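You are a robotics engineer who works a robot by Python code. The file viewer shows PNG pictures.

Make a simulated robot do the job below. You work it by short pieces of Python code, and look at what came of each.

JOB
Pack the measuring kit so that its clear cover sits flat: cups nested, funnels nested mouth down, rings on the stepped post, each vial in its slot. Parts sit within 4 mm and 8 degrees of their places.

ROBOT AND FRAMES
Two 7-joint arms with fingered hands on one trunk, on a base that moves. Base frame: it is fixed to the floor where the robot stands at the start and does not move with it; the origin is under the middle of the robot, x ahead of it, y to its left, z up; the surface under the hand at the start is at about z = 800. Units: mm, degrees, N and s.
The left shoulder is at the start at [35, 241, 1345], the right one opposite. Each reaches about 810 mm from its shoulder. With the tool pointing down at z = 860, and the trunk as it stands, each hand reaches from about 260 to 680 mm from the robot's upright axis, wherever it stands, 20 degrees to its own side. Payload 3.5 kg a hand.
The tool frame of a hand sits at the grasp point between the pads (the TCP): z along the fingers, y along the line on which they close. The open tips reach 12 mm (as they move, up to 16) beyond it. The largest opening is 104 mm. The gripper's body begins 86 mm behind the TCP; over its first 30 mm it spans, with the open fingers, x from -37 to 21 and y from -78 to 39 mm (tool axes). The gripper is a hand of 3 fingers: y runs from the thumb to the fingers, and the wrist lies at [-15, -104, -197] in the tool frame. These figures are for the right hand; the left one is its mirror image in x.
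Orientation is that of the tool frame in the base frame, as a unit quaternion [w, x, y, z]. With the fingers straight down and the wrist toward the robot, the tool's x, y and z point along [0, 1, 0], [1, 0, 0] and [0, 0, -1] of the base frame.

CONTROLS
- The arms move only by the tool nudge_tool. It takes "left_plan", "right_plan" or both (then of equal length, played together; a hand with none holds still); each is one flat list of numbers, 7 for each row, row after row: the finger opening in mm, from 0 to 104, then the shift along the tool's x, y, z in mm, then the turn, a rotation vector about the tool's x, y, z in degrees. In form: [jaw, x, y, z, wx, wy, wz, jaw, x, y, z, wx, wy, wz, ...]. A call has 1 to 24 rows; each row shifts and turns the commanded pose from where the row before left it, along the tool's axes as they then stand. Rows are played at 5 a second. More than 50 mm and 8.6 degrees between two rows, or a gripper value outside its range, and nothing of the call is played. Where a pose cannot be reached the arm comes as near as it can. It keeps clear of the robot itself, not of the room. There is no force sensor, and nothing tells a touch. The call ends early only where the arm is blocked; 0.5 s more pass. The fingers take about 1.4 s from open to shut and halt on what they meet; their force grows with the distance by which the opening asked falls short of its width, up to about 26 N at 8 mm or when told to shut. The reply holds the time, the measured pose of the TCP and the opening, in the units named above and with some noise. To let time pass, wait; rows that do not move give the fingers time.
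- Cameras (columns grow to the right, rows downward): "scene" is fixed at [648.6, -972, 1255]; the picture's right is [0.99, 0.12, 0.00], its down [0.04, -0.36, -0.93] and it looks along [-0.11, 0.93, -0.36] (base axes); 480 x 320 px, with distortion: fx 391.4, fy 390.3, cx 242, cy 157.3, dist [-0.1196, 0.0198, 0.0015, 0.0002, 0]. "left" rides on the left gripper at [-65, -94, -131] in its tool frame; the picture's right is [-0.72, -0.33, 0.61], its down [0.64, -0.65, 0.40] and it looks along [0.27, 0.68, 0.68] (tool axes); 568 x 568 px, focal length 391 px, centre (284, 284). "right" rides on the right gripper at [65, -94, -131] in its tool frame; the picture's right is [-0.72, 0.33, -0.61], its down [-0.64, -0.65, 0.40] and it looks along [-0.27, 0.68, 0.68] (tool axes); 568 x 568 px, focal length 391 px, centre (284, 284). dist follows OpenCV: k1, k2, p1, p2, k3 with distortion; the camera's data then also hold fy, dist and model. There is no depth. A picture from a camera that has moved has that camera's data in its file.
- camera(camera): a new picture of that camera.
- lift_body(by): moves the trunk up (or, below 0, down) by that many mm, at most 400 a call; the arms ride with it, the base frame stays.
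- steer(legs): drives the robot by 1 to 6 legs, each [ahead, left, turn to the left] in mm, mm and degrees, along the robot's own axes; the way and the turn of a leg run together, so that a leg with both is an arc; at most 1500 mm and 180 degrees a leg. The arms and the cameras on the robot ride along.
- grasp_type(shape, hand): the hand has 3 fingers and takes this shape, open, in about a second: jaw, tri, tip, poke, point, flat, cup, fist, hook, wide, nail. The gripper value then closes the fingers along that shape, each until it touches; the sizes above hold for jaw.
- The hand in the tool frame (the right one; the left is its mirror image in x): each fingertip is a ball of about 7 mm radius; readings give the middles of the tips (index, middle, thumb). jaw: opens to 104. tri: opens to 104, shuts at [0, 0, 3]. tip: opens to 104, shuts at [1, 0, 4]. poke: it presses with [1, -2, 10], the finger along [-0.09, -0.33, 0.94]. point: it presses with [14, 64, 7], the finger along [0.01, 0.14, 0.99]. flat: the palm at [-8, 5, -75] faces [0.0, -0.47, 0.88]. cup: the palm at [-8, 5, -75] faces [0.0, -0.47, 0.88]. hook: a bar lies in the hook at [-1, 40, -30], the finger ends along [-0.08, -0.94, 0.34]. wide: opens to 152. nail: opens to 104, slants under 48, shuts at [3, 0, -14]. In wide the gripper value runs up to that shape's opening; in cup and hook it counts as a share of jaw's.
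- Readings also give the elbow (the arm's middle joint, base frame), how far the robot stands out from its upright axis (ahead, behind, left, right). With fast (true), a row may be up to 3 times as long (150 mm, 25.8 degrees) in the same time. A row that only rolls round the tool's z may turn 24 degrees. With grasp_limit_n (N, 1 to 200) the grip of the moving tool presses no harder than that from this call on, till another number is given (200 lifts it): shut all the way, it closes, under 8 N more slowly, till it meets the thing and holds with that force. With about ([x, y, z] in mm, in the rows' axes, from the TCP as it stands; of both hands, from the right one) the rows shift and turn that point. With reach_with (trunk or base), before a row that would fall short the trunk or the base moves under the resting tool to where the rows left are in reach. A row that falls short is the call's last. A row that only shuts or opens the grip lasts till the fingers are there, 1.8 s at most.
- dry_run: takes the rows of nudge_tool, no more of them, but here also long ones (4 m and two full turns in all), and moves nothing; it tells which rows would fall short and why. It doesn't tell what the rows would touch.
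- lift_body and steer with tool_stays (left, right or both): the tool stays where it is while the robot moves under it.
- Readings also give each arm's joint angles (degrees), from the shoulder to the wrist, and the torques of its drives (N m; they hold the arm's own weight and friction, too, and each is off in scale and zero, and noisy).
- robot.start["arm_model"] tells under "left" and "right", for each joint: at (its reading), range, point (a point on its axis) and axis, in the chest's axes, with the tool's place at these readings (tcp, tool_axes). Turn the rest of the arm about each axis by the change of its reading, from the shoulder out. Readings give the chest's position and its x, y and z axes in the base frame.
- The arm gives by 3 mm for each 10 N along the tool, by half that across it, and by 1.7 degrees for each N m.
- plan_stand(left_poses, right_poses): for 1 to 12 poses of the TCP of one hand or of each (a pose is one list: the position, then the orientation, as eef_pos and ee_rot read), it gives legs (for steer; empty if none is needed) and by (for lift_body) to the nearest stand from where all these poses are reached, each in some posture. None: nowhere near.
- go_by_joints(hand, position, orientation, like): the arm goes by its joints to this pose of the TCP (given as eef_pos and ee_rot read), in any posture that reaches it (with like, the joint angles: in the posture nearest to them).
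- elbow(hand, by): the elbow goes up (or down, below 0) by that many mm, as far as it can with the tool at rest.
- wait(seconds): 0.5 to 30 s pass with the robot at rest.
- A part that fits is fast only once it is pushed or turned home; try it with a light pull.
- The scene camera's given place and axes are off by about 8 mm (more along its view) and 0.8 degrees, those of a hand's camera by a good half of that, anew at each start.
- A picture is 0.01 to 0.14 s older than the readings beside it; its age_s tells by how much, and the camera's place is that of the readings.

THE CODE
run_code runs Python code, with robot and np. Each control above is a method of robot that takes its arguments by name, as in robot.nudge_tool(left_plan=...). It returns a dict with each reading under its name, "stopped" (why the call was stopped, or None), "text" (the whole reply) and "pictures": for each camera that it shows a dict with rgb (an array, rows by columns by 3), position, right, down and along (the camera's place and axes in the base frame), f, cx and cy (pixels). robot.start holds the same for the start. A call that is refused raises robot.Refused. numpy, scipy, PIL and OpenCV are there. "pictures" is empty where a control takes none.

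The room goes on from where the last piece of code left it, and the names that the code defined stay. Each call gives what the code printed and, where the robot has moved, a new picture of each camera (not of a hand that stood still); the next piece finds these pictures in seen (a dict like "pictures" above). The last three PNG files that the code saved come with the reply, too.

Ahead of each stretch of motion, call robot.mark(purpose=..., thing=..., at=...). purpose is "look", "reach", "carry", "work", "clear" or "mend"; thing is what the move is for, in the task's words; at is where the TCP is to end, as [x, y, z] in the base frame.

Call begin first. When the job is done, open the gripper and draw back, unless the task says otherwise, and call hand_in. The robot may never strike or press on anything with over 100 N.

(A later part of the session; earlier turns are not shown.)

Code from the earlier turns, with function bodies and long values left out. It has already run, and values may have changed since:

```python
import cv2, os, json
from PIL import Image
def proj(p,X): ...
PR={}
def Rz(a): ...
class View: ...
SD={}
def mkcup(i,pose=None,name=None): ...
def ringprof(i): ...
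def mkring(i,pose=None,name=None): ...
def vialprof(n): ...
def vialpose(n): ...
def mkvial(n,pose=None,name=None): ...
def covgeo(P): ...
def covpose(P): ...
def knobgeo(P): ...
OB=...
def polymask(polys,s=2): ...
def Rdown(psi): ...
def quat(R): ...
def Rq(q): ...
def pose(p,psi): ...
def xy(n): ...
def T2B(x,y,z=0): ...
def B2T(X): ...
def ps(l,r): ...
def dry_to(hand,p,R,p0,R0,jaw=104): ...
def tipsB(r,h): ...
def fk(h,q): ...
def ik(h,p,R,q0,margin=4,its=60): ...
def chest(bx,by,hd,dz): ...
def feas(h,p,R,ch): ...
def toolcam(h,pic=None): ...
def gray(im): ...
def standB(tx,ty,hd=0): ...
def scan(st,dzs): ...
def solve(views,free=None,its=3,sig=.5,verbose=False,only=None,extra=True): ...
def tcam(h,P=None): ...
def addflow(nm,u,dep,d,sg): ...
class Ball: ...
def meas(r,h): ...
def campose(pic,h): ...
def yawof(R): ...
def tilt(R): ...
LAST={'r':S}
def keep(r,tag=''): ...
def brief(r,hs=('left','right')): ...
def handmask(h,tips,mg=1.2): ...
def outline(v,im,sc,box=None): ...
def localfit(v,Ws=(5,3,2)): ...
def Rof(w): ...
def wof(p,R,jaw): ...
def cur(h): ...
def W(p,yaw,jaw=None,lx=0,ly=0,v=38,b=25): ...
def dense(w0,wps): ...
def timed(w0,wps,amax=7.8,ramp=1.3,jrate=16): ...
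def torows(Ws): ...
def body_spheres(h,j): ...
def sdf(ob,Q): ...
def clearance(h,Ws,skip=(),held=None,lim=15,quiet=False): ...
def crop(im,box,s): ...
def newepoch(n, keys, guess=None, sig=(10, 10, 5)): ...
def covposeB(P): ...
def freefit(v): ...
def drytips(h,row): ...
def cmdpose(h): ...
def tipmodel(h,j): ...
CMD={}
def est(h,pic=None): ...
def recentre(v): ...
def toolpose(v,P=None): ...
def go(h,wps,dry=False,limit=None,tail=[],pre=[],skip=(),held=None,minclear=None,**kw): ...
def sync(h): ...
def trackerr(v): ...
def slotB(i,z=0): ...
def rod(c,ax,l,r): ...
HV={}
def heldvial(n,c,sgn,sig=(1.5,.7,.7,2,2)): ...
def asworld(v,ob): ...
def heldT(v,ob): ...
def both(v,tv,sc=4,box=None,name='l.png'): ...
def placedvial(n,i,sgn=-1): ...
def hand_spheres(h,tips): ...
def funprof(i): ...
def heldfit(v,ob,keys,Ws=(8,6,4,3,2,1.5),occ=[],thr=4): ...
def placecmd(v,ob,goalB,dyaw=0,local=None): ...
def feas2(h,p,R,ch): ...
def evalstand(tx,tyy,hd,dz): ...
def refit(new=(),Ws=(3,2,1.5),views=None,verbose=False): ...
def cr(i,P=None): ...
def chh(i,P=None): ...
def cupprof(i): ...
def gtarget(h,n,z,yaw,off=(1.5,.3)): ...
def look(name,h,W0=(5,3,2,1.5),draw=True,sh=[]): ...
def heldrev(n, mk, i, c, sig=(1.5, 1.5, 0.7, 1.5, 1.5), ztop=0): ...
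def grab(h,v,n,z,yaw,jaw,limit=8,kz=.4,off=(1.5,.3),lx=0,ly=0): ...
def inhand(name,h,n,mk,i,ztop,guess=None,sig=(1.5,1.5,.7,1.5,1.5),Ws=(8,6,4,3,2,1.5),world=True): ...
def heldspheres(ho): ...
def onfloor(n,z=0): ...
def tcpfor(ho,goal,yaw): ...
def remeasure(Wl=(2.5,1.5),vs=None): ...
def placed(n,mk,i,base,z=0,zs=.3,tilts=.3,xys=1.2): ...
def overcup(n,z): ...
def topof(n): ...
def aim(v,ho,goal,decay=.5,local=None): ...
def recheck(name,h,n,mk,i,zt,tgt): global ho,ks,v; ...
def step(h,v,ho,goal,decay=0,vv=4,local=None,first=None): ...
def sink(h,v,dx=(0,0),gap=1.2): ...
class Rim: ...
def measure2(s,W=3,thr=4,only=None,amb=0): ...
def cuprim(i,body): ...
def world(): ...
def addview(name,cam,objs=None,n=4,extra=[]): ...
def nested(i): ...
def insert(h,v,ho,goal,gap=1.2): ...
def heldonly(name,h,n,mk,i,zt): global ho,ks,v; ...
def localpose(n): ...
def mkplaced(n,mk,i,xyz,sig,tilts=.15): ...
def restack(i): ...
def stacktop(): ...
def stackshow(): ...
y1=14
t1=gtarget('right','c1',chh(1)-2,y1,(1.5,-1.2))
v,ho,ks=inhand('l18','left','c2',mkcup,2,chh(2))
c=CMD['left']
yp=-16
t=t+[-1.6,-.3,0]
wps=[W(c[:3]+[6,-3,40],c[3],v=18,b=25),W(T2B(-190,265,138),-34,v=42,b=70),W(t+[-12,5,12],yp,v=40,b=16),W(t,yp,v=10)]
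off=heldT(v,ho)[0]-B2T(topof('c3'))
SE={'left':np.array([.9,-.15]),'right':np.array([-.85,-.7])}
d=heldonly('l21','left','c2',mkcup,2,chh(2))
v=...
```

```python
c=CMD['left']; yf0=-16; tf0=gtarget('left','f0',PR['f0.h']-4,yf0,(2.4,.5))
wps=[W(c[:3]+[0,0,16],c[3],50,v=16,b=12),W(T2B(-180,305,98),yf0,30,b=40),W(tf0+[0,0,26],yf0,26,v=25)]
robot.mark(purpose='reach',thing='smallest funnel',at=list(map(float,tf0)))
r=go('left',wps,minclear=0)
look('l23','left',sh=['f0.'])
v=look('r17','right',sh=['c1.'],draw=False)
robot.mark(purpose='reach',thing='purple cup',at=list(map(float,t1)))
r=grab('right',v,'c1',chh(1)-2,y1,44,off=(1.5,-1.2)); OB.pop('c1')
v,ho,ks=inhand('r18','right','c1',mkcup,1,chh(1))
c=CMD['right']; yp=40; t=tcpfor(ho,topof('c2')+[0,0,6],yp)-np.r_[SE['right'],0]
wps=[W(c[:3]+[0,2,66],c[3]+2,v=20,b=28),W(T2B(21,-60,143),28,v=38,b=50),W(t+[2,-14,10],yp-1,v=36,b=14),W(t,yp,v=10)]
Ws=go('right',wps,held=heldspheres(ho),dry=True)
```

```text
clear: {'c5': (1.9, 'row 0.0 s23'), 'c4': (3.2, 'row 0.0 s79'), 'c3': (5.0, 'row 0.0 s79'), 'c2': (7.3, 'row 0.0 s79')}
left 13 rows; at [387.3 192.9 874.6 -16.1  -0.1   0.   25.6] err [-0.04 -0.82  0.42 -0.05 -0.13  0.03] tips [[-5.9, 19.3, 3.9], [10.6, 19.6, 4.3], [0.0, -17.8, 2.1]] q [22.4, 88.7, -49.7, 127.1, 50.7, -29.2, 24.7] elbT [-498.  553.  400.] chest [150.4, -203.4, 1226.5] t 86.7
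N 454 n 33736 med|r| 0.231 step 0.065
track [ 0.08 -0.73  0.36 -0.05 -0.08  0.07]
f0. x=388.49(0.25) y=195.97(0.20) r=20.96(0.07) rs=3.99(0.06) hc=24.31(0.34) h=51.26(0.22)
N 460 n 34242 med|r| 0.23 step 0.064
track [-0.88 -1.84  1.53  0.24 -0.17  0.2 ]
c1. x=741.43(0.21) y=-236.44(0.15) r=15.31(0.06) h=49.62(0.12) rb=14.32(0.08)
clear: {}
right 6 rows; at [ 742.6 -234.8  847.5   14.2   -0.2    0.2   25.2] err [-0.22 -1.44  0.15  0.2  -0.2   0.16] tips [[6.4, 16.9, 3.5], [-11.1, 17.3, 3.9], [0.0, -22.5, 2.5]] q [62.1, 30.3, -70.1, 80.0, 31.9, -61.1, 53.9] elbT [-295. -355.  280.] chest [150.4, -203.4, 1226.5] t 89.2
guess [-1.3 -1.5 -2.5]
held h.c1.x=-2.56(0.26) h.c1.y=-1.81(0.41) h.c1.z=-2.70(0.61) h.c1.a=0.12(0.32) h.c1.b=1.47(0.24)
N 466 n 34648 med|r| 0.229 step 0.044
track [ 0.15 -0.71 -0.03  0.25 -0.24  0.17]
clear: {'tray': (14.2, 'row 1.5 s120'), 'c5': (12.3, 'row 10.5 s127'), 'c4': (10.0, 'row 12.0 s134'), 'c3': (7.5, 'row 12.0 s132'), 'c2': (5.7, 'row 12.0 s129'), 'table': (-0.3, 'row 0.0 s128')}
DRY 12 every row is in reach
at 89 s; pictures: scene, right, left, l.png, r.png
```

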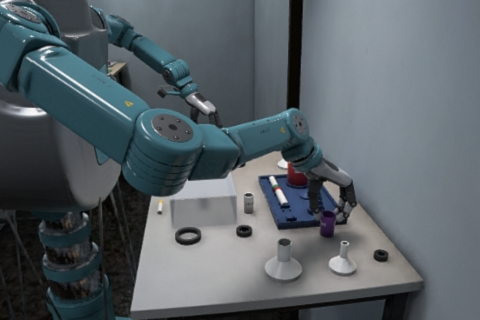

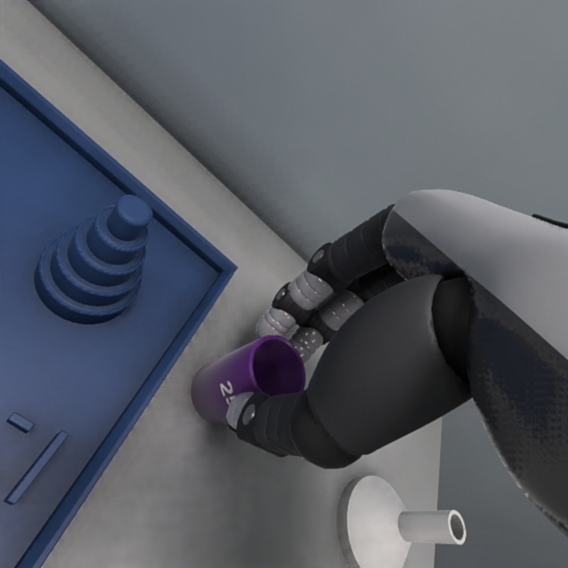

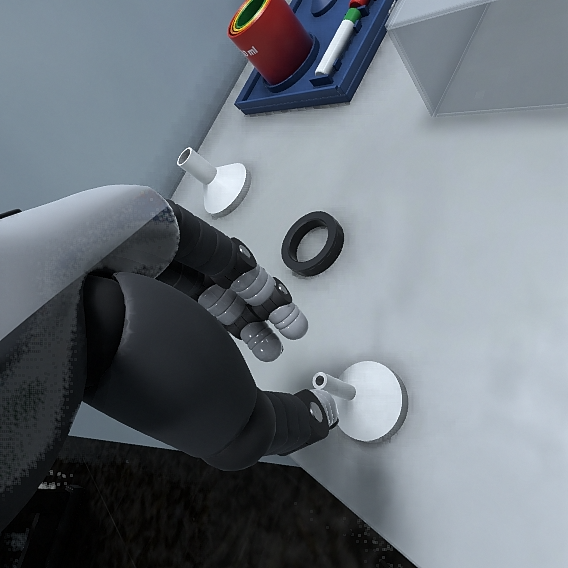

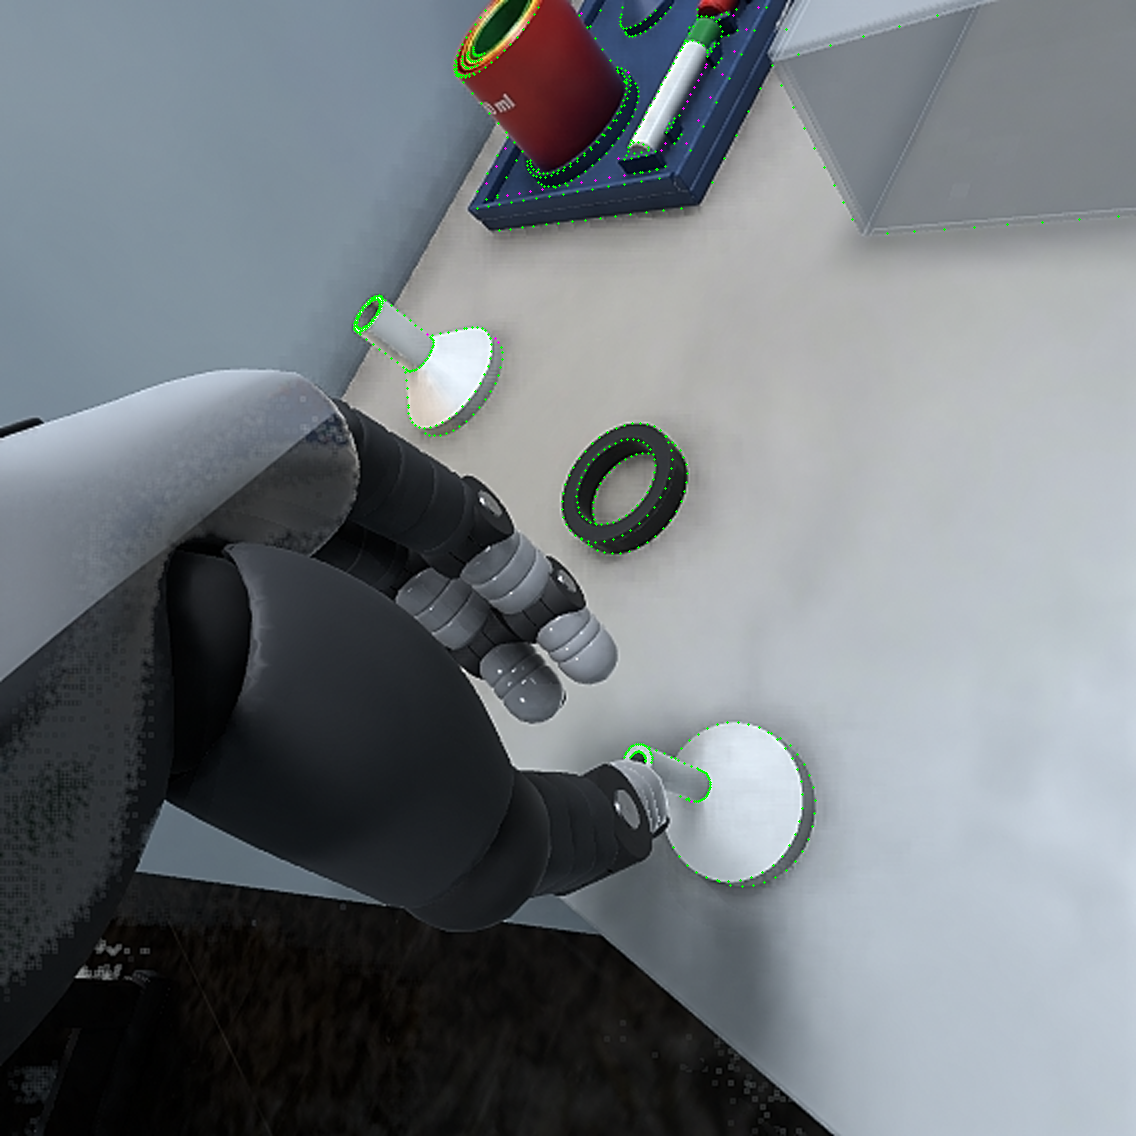

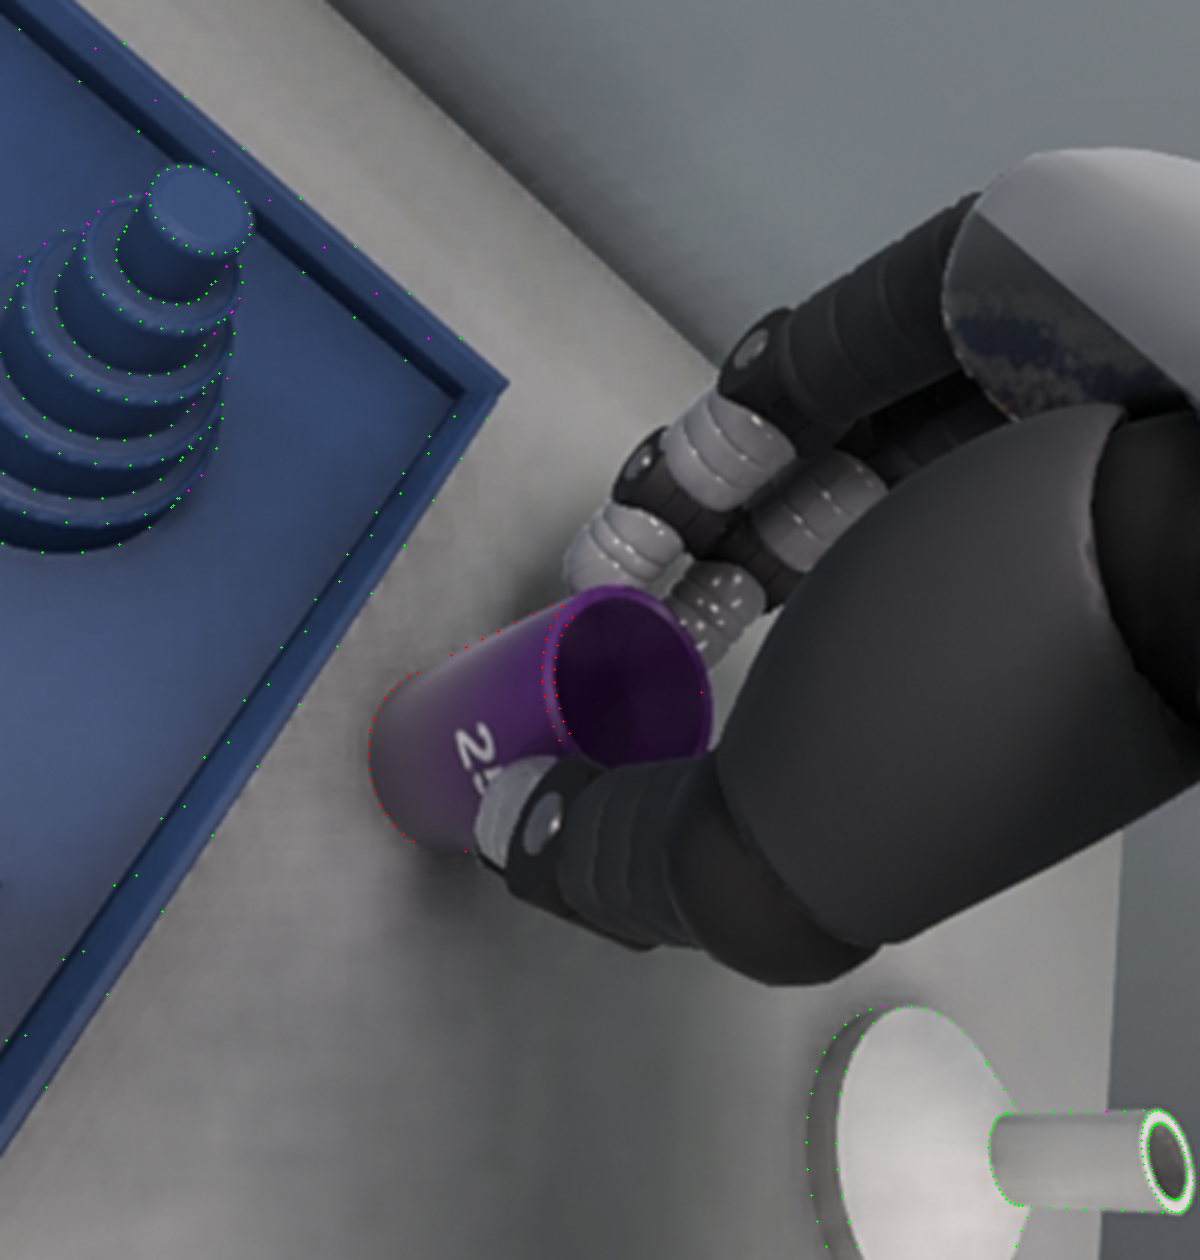

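```python
def thumbmask(h,tips,mg=.8):
    p=tcam(h); m=np.zeros((568,568),np.uint8); th=np.linspace(0,6.283,20)[:,None]
    for x,y,z,r in hand_spheres(h,tips)[48:]:
        X=np.array([x,y,z]); d=X-p['position']; D=np.linalg.norm(d); d/=D; a=np.cross(d,[0,0,1]); a/=np.linalg.norm(a); b=np.cross(d,a); r+=mg
        cv2.fillConvexPoly(m,np.round(proj(p,X+r/np.sqrt(1-(r/D)**2)*(np.cos(th)*a+np.sin(th)*b))).astype(np.int32),1)
    return m
def heldfit(v,ob,keys,Ws=(8,6,4,3,2,1.5),occ=[],thr=4):
    tv=View('h'+v.name,toolcam(v.cam,v.pic),[ob]+occ,thumbmask(v.cam,v.r[v.cam+'_fingertips']),cam=v.cam); tv.noise=False
    for W_ in Ws: tv.measure(W_,thr=thr); solve([tv],free=lambda k:k in keys,its=3,extra=False,sig=max(.5,W_/3))
    HV[v.name]=tv; print('held',' '.join(f"{k}={PR[k]:.2f}({SD.get(k,0):.2f})" for k in keys)); return tv
def both(v,tv,sc=4,box=None,name='l.png'):
    box=(190,250,470,500) if v.cam=='left' else (98,250,378,500); sc=5
    a=v.draw(None,sc,box); b=tv.draw(None,sc,box); m=(b==(0,255,0)).all(-1); a[m]=(0,255,255); m=(b==(255,0,255)).all(-1); a[m]=(255,0,0); Image.fromarray(a).save(name)
def aim(v,ho,goal,decay=0,local=None,se=None):
    e=trackerr(v)[:3]; t=placecmd(v,ho,goal,0,local)
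    if se is not None: t[:2]+=(e[:2]-se)*decay
    else: t+=e*[decay,decay,0]
    return t
def step(h,v,ho,goal,decay=0,vv=4,local=None,first=None,se=None):
    c=CMD[h]; t=aim(v,ho,goal,decay,local,se); print('shift',(t-c[:3]).round(2)); dz=c[2]-t[2]
    if first is None: first=min(3,dz*.5)
    return go(h,[W([t[0],t[1],c[2]-first],c[3],lx=c[4],ly=c[5],v=2,b=.5),W(t,c[3],lx=c[4],ly=c[5],v=vv)])
robot.mark(purpose='carry',thing='purple cup',at=list(map(float,t-[0,0,42])))
r=go('right',wps,held=heldspheres(ho),minclear=3)
recheck('r19','right','c1',mkcup,1,chh(1),lambda:topof('c2')); stackshow()
```

```text
clear: {'tray': (14.2, 'row 1.5 s120'), 'c5': (12.3, 'row 10.5 s127'), 'c4': (10.0, 'row 12.0 s134'), 'c3': (7.5, 'row 12.0 s132'), 'c2': (5.7, 'row 12.0 s129'), 'table': (-0.3, 'row 0.0 s128')}
right 12 rows; at [679.1  -0.5 929.3  40.   -0.2   0.2  23. ] err [-3.26 -1.42  0.79 -0.02 -0.24  0.23] tips [[6.4, 16.9, 3.5], [-11.1, 17.3, 3.9], [0.0, -23.0, 3.0]] q [74.7, -0.1, -72.6, 61.3, 42.2, -62.4, 35.6] elbT [-243. -199.  318.] chest [150.6, -203.3, 1226.0] t 92.0
guess [-2.6 -1.8 -2.7]
held h.c1.x=-2.21(0.16) h.c1.y=-1.90(0.28) h.c1.z=-2.77(0.33) h.c1.a=0.51(0.27) h.c1.b=-1.26(0.19)
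N 472 n 35303 med|r| 0.227 step 0.045
track [-2.8  -1.95 -0.54  0.   -0.14  0.21]
foot [17.86 78.15 80.77] axis [-0.12  1.11] target [19.42 80.72 75.32] off [-1.56 -2.57  5.44]
{2: [19.38, 80.74, 13.05], 3: [19.76, 80.23, 8.94], 4: [20.24, 79.98, 5.01], 5: [20.59, 80.37, 0.84]}
at 92 s; pictures: scene, right, r.png
```

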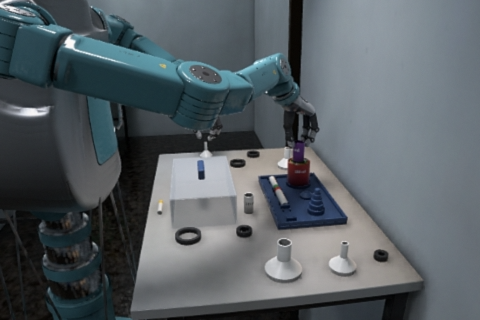

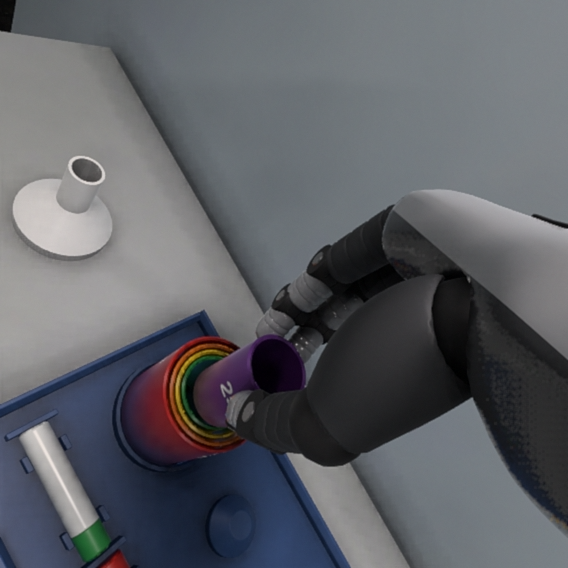

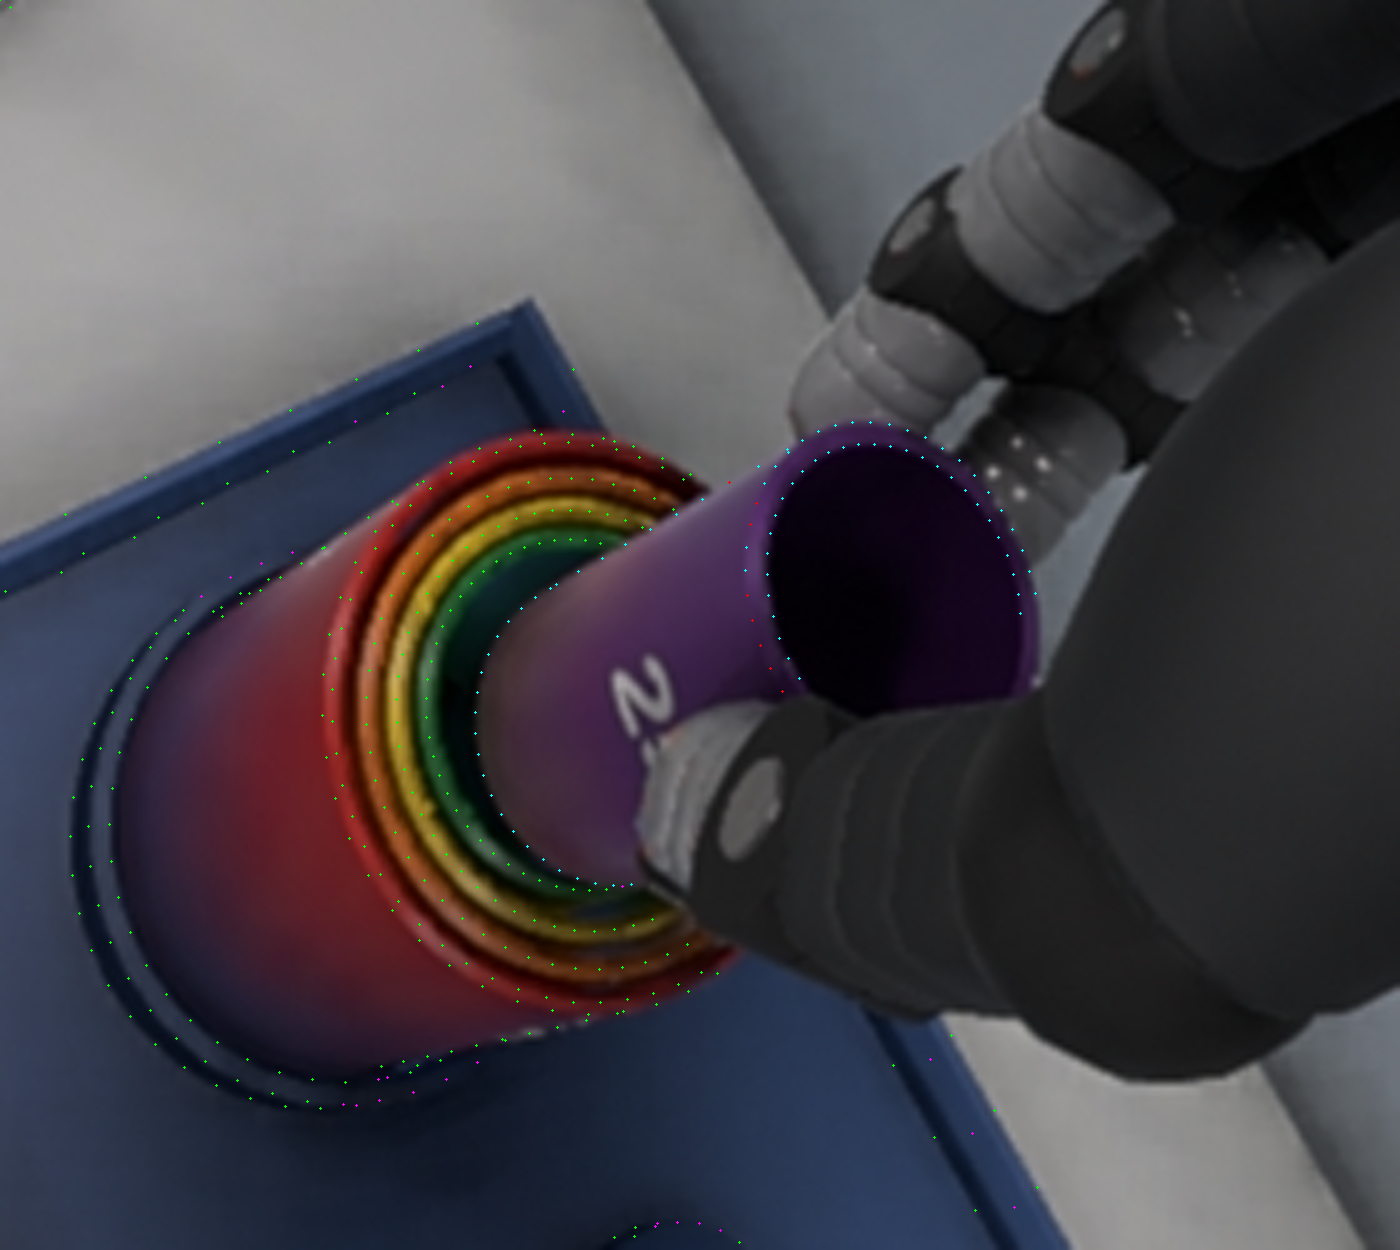

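```python
print(cur('right')[0].round(2), v.tp.round(2))
r=step('right',v,ho,topof('c2')+Rz(14)@[.4,-.3,2.6],decay=.8,first=1,se=SE['right'])
recheck('r20','right','c1',mkcup,1,chh(1),lambda:topof('c2'))
```

```text
[678.5    0.05 929.71] [678.5    0.05 929.71]
shift [-0.21  1.67 -2.84]
clear: {}
right 3 rows; at [679.4   1.9 926.   40.   -0.2   0.2  23. ] err [-2.77 -0.73  0.37  0.   -0.24  0.24] tips [[6.4, 16.9, 3.5], [-11.1, 17.3, 3.9], [0.0, -23.0, 3.0]] q [74.7, -0.9, -72.6, 60.1, 42.1, -61.9, 35.4] elbT [-241. -197.  319.] chest [150.5, -203.3, 1226.0] t 92.9
guess [-2.2 -1.9 -2.8]
held h.c1.x=-2.21(0.15) h.c1.y=-1.93(0.28) h.c1.z=-2.81(0.32) h.c1.a=0.47(0.27) h.c1.b=-1.34(0.19)
N 478 n 35961 med|r| 0.225 step 0.044
track [-2.21 -0.85  1.04 -0.   -0.25  0.25]
foot [19.02 80.76 79.54] axis [-0.28  1.08] target [19.38 80.74 75.36] off [-0.36  0.02  4.18]
at 93 s; pictures: scene, r.png
```

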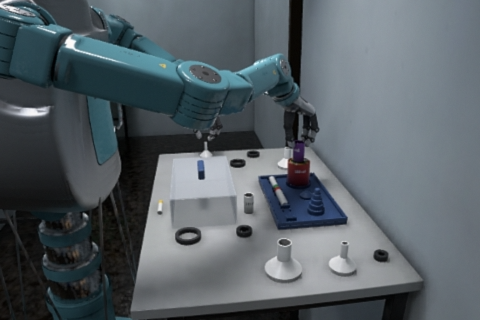

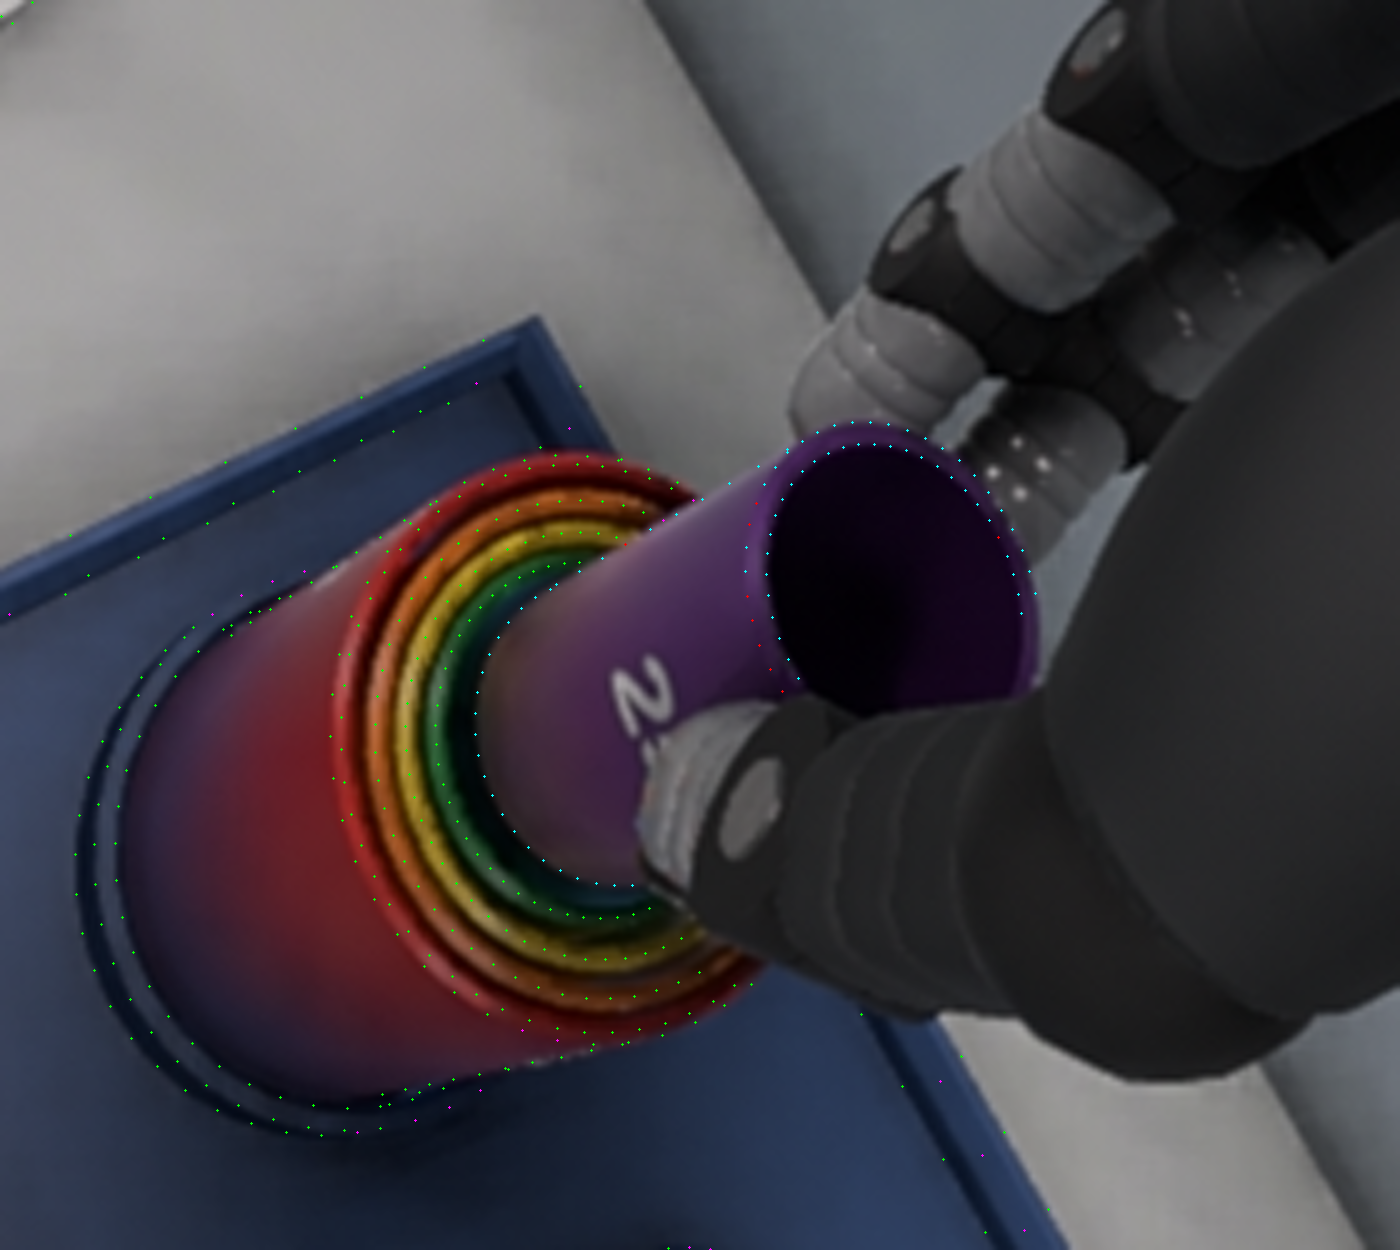

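```python
def insert(h,v,ho,goal,gap=1.2,end=(0,0)):
    c=CMD[h]; t=aim(v,ho,goal,0); low=max(q[2] for q in LAST['r'][h+'_fingertips'])+7; z=PR['table.z']+PR['tray.fl']+stacktop()+low+gap-trackerr(v)[2]*.5
    print('shift',(t-c[:3]).round(2)[:2]); e=Rz(14)@[*end,0]
    return go(h,[W([t[0],t[1],c[2]-.7],c[3],v=1.5,b=.4),W([t[0],t[1],c[2]-8],c[3],v=4,b=2),W(e+[t[0],t[1],z+6],c[3],v=12,b=3),W(e+[t[0],t[1],z],c[3],v=5)])
r=insert('right',v,ho,topof('c2')+Rz(14)@[-.1,-.2,0],end=(1.3,-.6)); d=heldonly('r21','right','c1',mkcup,1,chh(1))
if np.abs(d[:3]).max()<1.5 and np.abs(d[3:]).max()<3.5:
    robot.mark(purpose='clear',thing='purple cup',at=list(map(float,CMD['right'][:3]+[0,0,20])))
    r=go('right',[],tail=[42])
    restack(1); v=look('r22','right',W0=(5,4,3,2,1.5),draw=False); stackshow(); v.draw('r.png',6,(150,290,330,460),meas=True)
```

```text
shift [ 0.31 -0.15]
clear: {'c5': (1.0, 'row 7.0 s23'), 'c4': (-0.2, 'row 7.0 s23'), 'c3': (0.2, 'row 7.0 s23'), 'c2': (0.9, 'row 7.0 s79')}
right 7 rows; at [683.2   3.  886.8  40.   -0.2   0.3  25.5] err [-0.65  0.82 -0.73 -0.03 -0.21  0.26] tips [[6.4, 16.9, 3.5], [-11.1, 17.3, 3.9], [0.0, -22.7, 3.2]] q [74.2, -2.2, -79.3, 53.9, 44.5, -54.1, 36.5] elbT [-246. -186.  314.] chest [150.1, -204.3, 1227.1] t 94.6
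held h.c1.x=-2.64(0.45) h.c1.y=-1.74(0.79) h.c1.z=-3.06(1.03) h.c1.a=0.42(0.78) h.c1.b=0.30(0.64)
slip [-0.43  0.19 -0.25 -0.05  1.63]
right 1 rows; at [682.6   3.2 887.   39.9  -0.2   0.3  44.7] err [-1.28  1.02 -0.51 -0.05 -0.17  0.26] tips [[5.0, 28.1, 4.0], [-10.8, 29.1, 3.4], [0.0, -31.2, 2.6]] q [74.1, -2.3, -79.3, 53.8, 44.4, -54.1, 36.5] elbT [-246. -186.  314.] chest [150.1, -204.3, 1227.0] t 96.1
N 509 n 36601 med|r| 0.223 step 0.058
track [-1.08  0.95 -0.73 -0.03 -0.21  0.25]
{1: [21.11, 80.96, 17.2], 2: [20.59, 81.08, 13.0], 3: [20.26, 80.8, 8.94], 4: [20.16, 80.45, 4.95], 5: [20.49, 80.38, 0.86]}
at 96 s; pictures: scene, right, r.png
```

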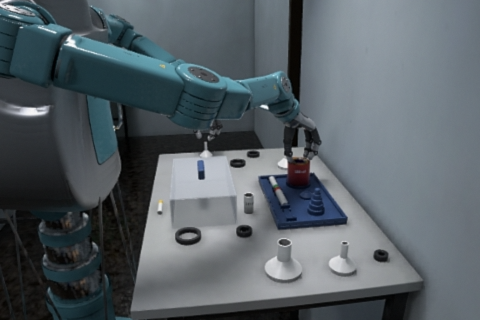

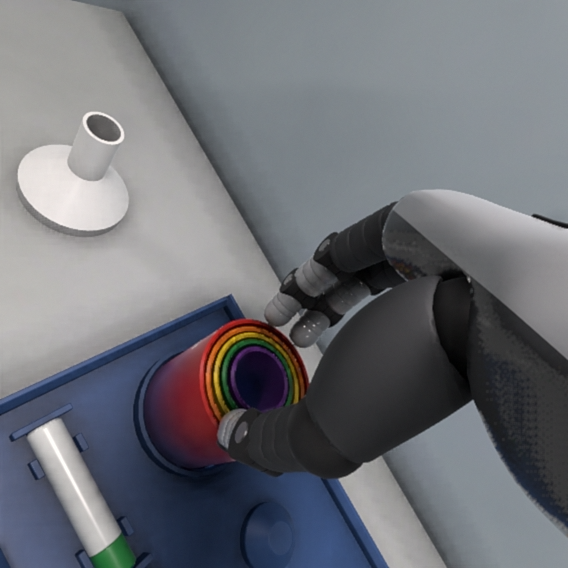

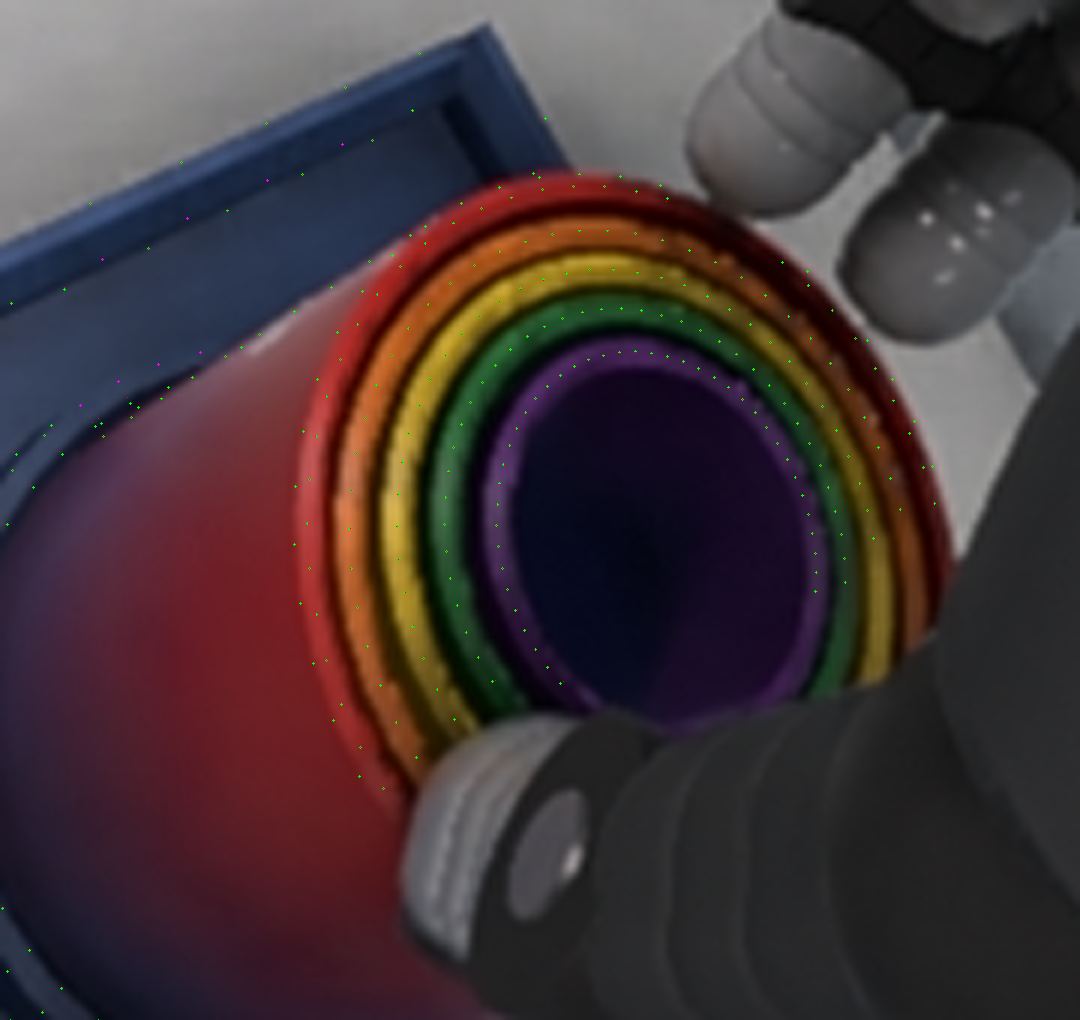

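```python
c=CMD['right']; y0=80; t0_=gtarget('right','c0',chh(0)-2,y0,(2,-1))
wps=[W(c[:3]+[0,0,16],c[3],42,v=16,b=12),W(T2B(-105,-18,100),y0-6,38,b=30),W(t0_+[0,0,26],y0,38,v=25)]
Ws=go('right',wps,dry=True); clearance('right',timed(Ws[-1],[W(t0_,y0,38)]),skip=('c0',),lim=30)
```

```text
clear: {'cov': (12.2, 'row 8.0 s74'), 'c5': (0.6, 'row 0.0 s23'), 'c4': (0.8, 'row 0.0 s79'), 'c3': (1.0, 'row 0.0 s79'), 'c2': (2.8, 'row 0.0 s79'), 'c1': (5.4, 'row 0.0 s79')}
DRY 8 every row is in reach
clear: {'cov': (9.3, 'row 2.0 s67')}
at 96 s; pictures: scene
```

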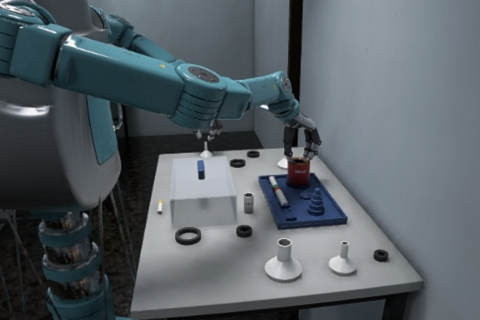

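```python
y0=88; t0_=gtarget('right','c0',chh(0)-2,y0,(2,-1))
wps=[W(c[:3]+[0,0,16],c[3],42,v=16,b=12),W(T2B(-105,-18,102),y0-6,38,b=30),W(t0_+[0,0,26],y0,38,v=25)]
robot.mark(purpose='reach',thing='white cup',at=list(map(float,t0_)))
r=go('right',wps,minclear=0); clearance('right',timed(CMD['right'],[W(t0_,y0,38)]),skip=('c0',),lim=30)
v=look('r23','right',sh=['c0.','covB.']); stackshow()
```

```text
clear: {'c5': (0.6, 'row 0.0 s23'), 'c4': (0.8, 'row 0.0 s79'), 'c3': (1.0, 'row 0.0 s79'), 'c2': (2.8, 'row 0.0 s79'), 'c1': (5.4, 'row 0.0 s79')}
right 9 rows; at [ 560.5 -153.2  869.2   88.1   -0.2   -0.1   39.2] err [-0.92 -0.36 -0.85  0.06 -0.22 -0.06] tips [[5.9, 27.2, 3.7], [-10.0, 27.4, 3.6], [-0.4, -27.1, 4.1]] q [70.7, 35.8, -86.0, 100.0, 75.1, -46.0, -12.7] elbT [-289. -379.  311.] chest [150.1, -203.3, 1226.5] t 98.5
clear: {'cov': (13.5, 'row 2.0 s67')}
N 515 n 37269 med|r| 0.226 step 0.067
track [-0.57  0.44 -0.6  -0.07 -0.31 -0.01]
c0. x=563.38(0.17) y=-153.93(0.12) r=11.90(0.04) h=45.15(0.10) rb=11.69(0.06)
covB. x=442.66(0.19) y=-114.58(0.14) yaw=14.16(0.04)
{1: [21.13, 80.96, 17.18], 2: [20.59, 81.09, 13.0], 3: [20.26, 80.81, 8.94], 4: [20.15, 80.47, 4.95], 5: [20.48, 80.4, 0.86]}
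at 99 s; pictures: scene, right, r.png
```

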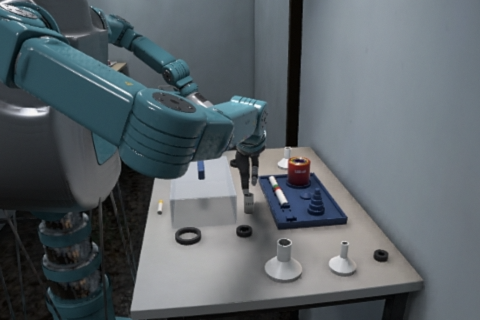

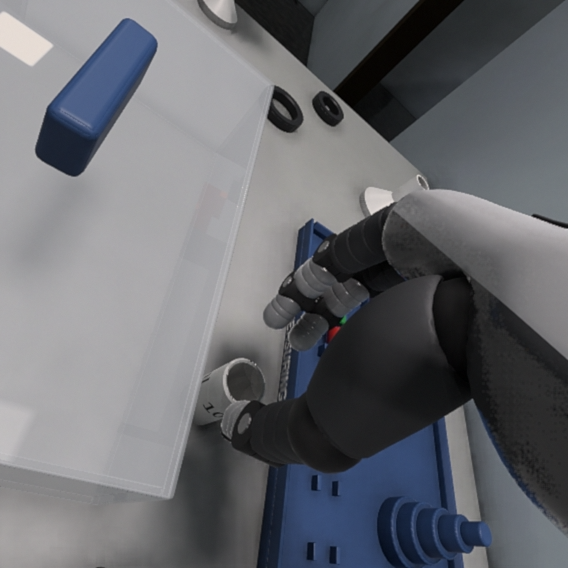

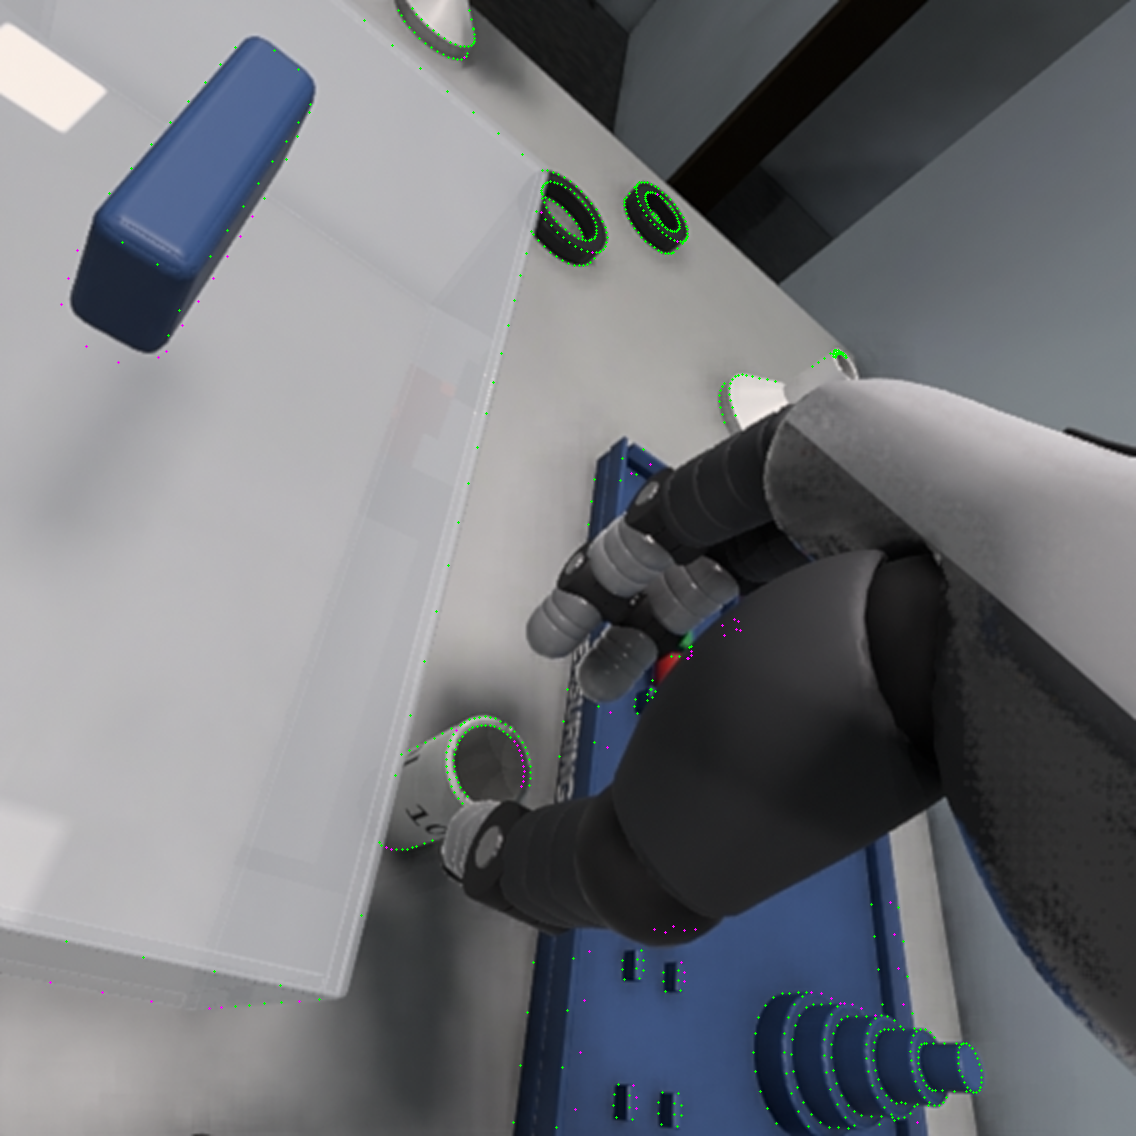

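```python
r=grab('right',v,'c0',chh(0)-2,y0,37,off=(2,-1.2)); OB.pop('c0')
v,ho,ks=inhand('r24','right','c0',mkcup,0,chh(0))
c=CMD['right']; yp=50; t=tcpfor(ho,topof('c1')+[0,0,6],yp)-np.r_[SE['right'],0]
wps=[W(c[:3]+[5,2,62],c[3]-2,v=20,b=30),W(T2B(-40,35,139),60,v=36,b=40),W(t+[-8,-8,9],yp+1,v=30,b=12),W(t,yp,v=8)]
Ws=go('right',wps,held=heldspheres(ho),dry=True)
```

```text
clear: {'cov': (13.8, 'row 4.0 s67')}
right 6 rows; at [ 561.7 -153.1  844.    88.    -0.2   -0.    18.8] err [-0.13 -0.16 -0.24  0.01 -0.23 -0.01] tips [[4.9, 14.3, 4.0], [-10.9, 15.1, 3.4], [0.2, -16.7, 2.6]] q [68.1, 34.8, -86.7, 96.9, 74.3, -43.7, -15.0] elbT [-292. -375.  298.] chest [150.2, -203.4, 1226.5] t 100.9
guess [-1.7 -0.7 -2. ]
held h.c0.x=-2.18(0.28) h.c0.y=0.17(0.47) h.c0.z=-2.29(0.61) h.c0.a=0.73(0.59) h.c0.b=-0.27(0.51)
N 521 n 37846 med|r| 0.228 step 0.042
track [-0.2  -0.1  -0.54  0.   -0.26  0.01]
clear: {'c5': (14.9, 'row 9.5 s124'), 'c4': (11.9, 'row 12.0 s132'), 'c3': (9.3, 'row 12.0 s131'), 'c2': (7.1, 'row 12.0 s131'), 'c1': (5.9, 'row 12.0 s132'), 'table': (0.4, 'row 0.0 s133')}
DRY 12 every row is in reach
at 101 s; pictures: scene, right, r.png
```

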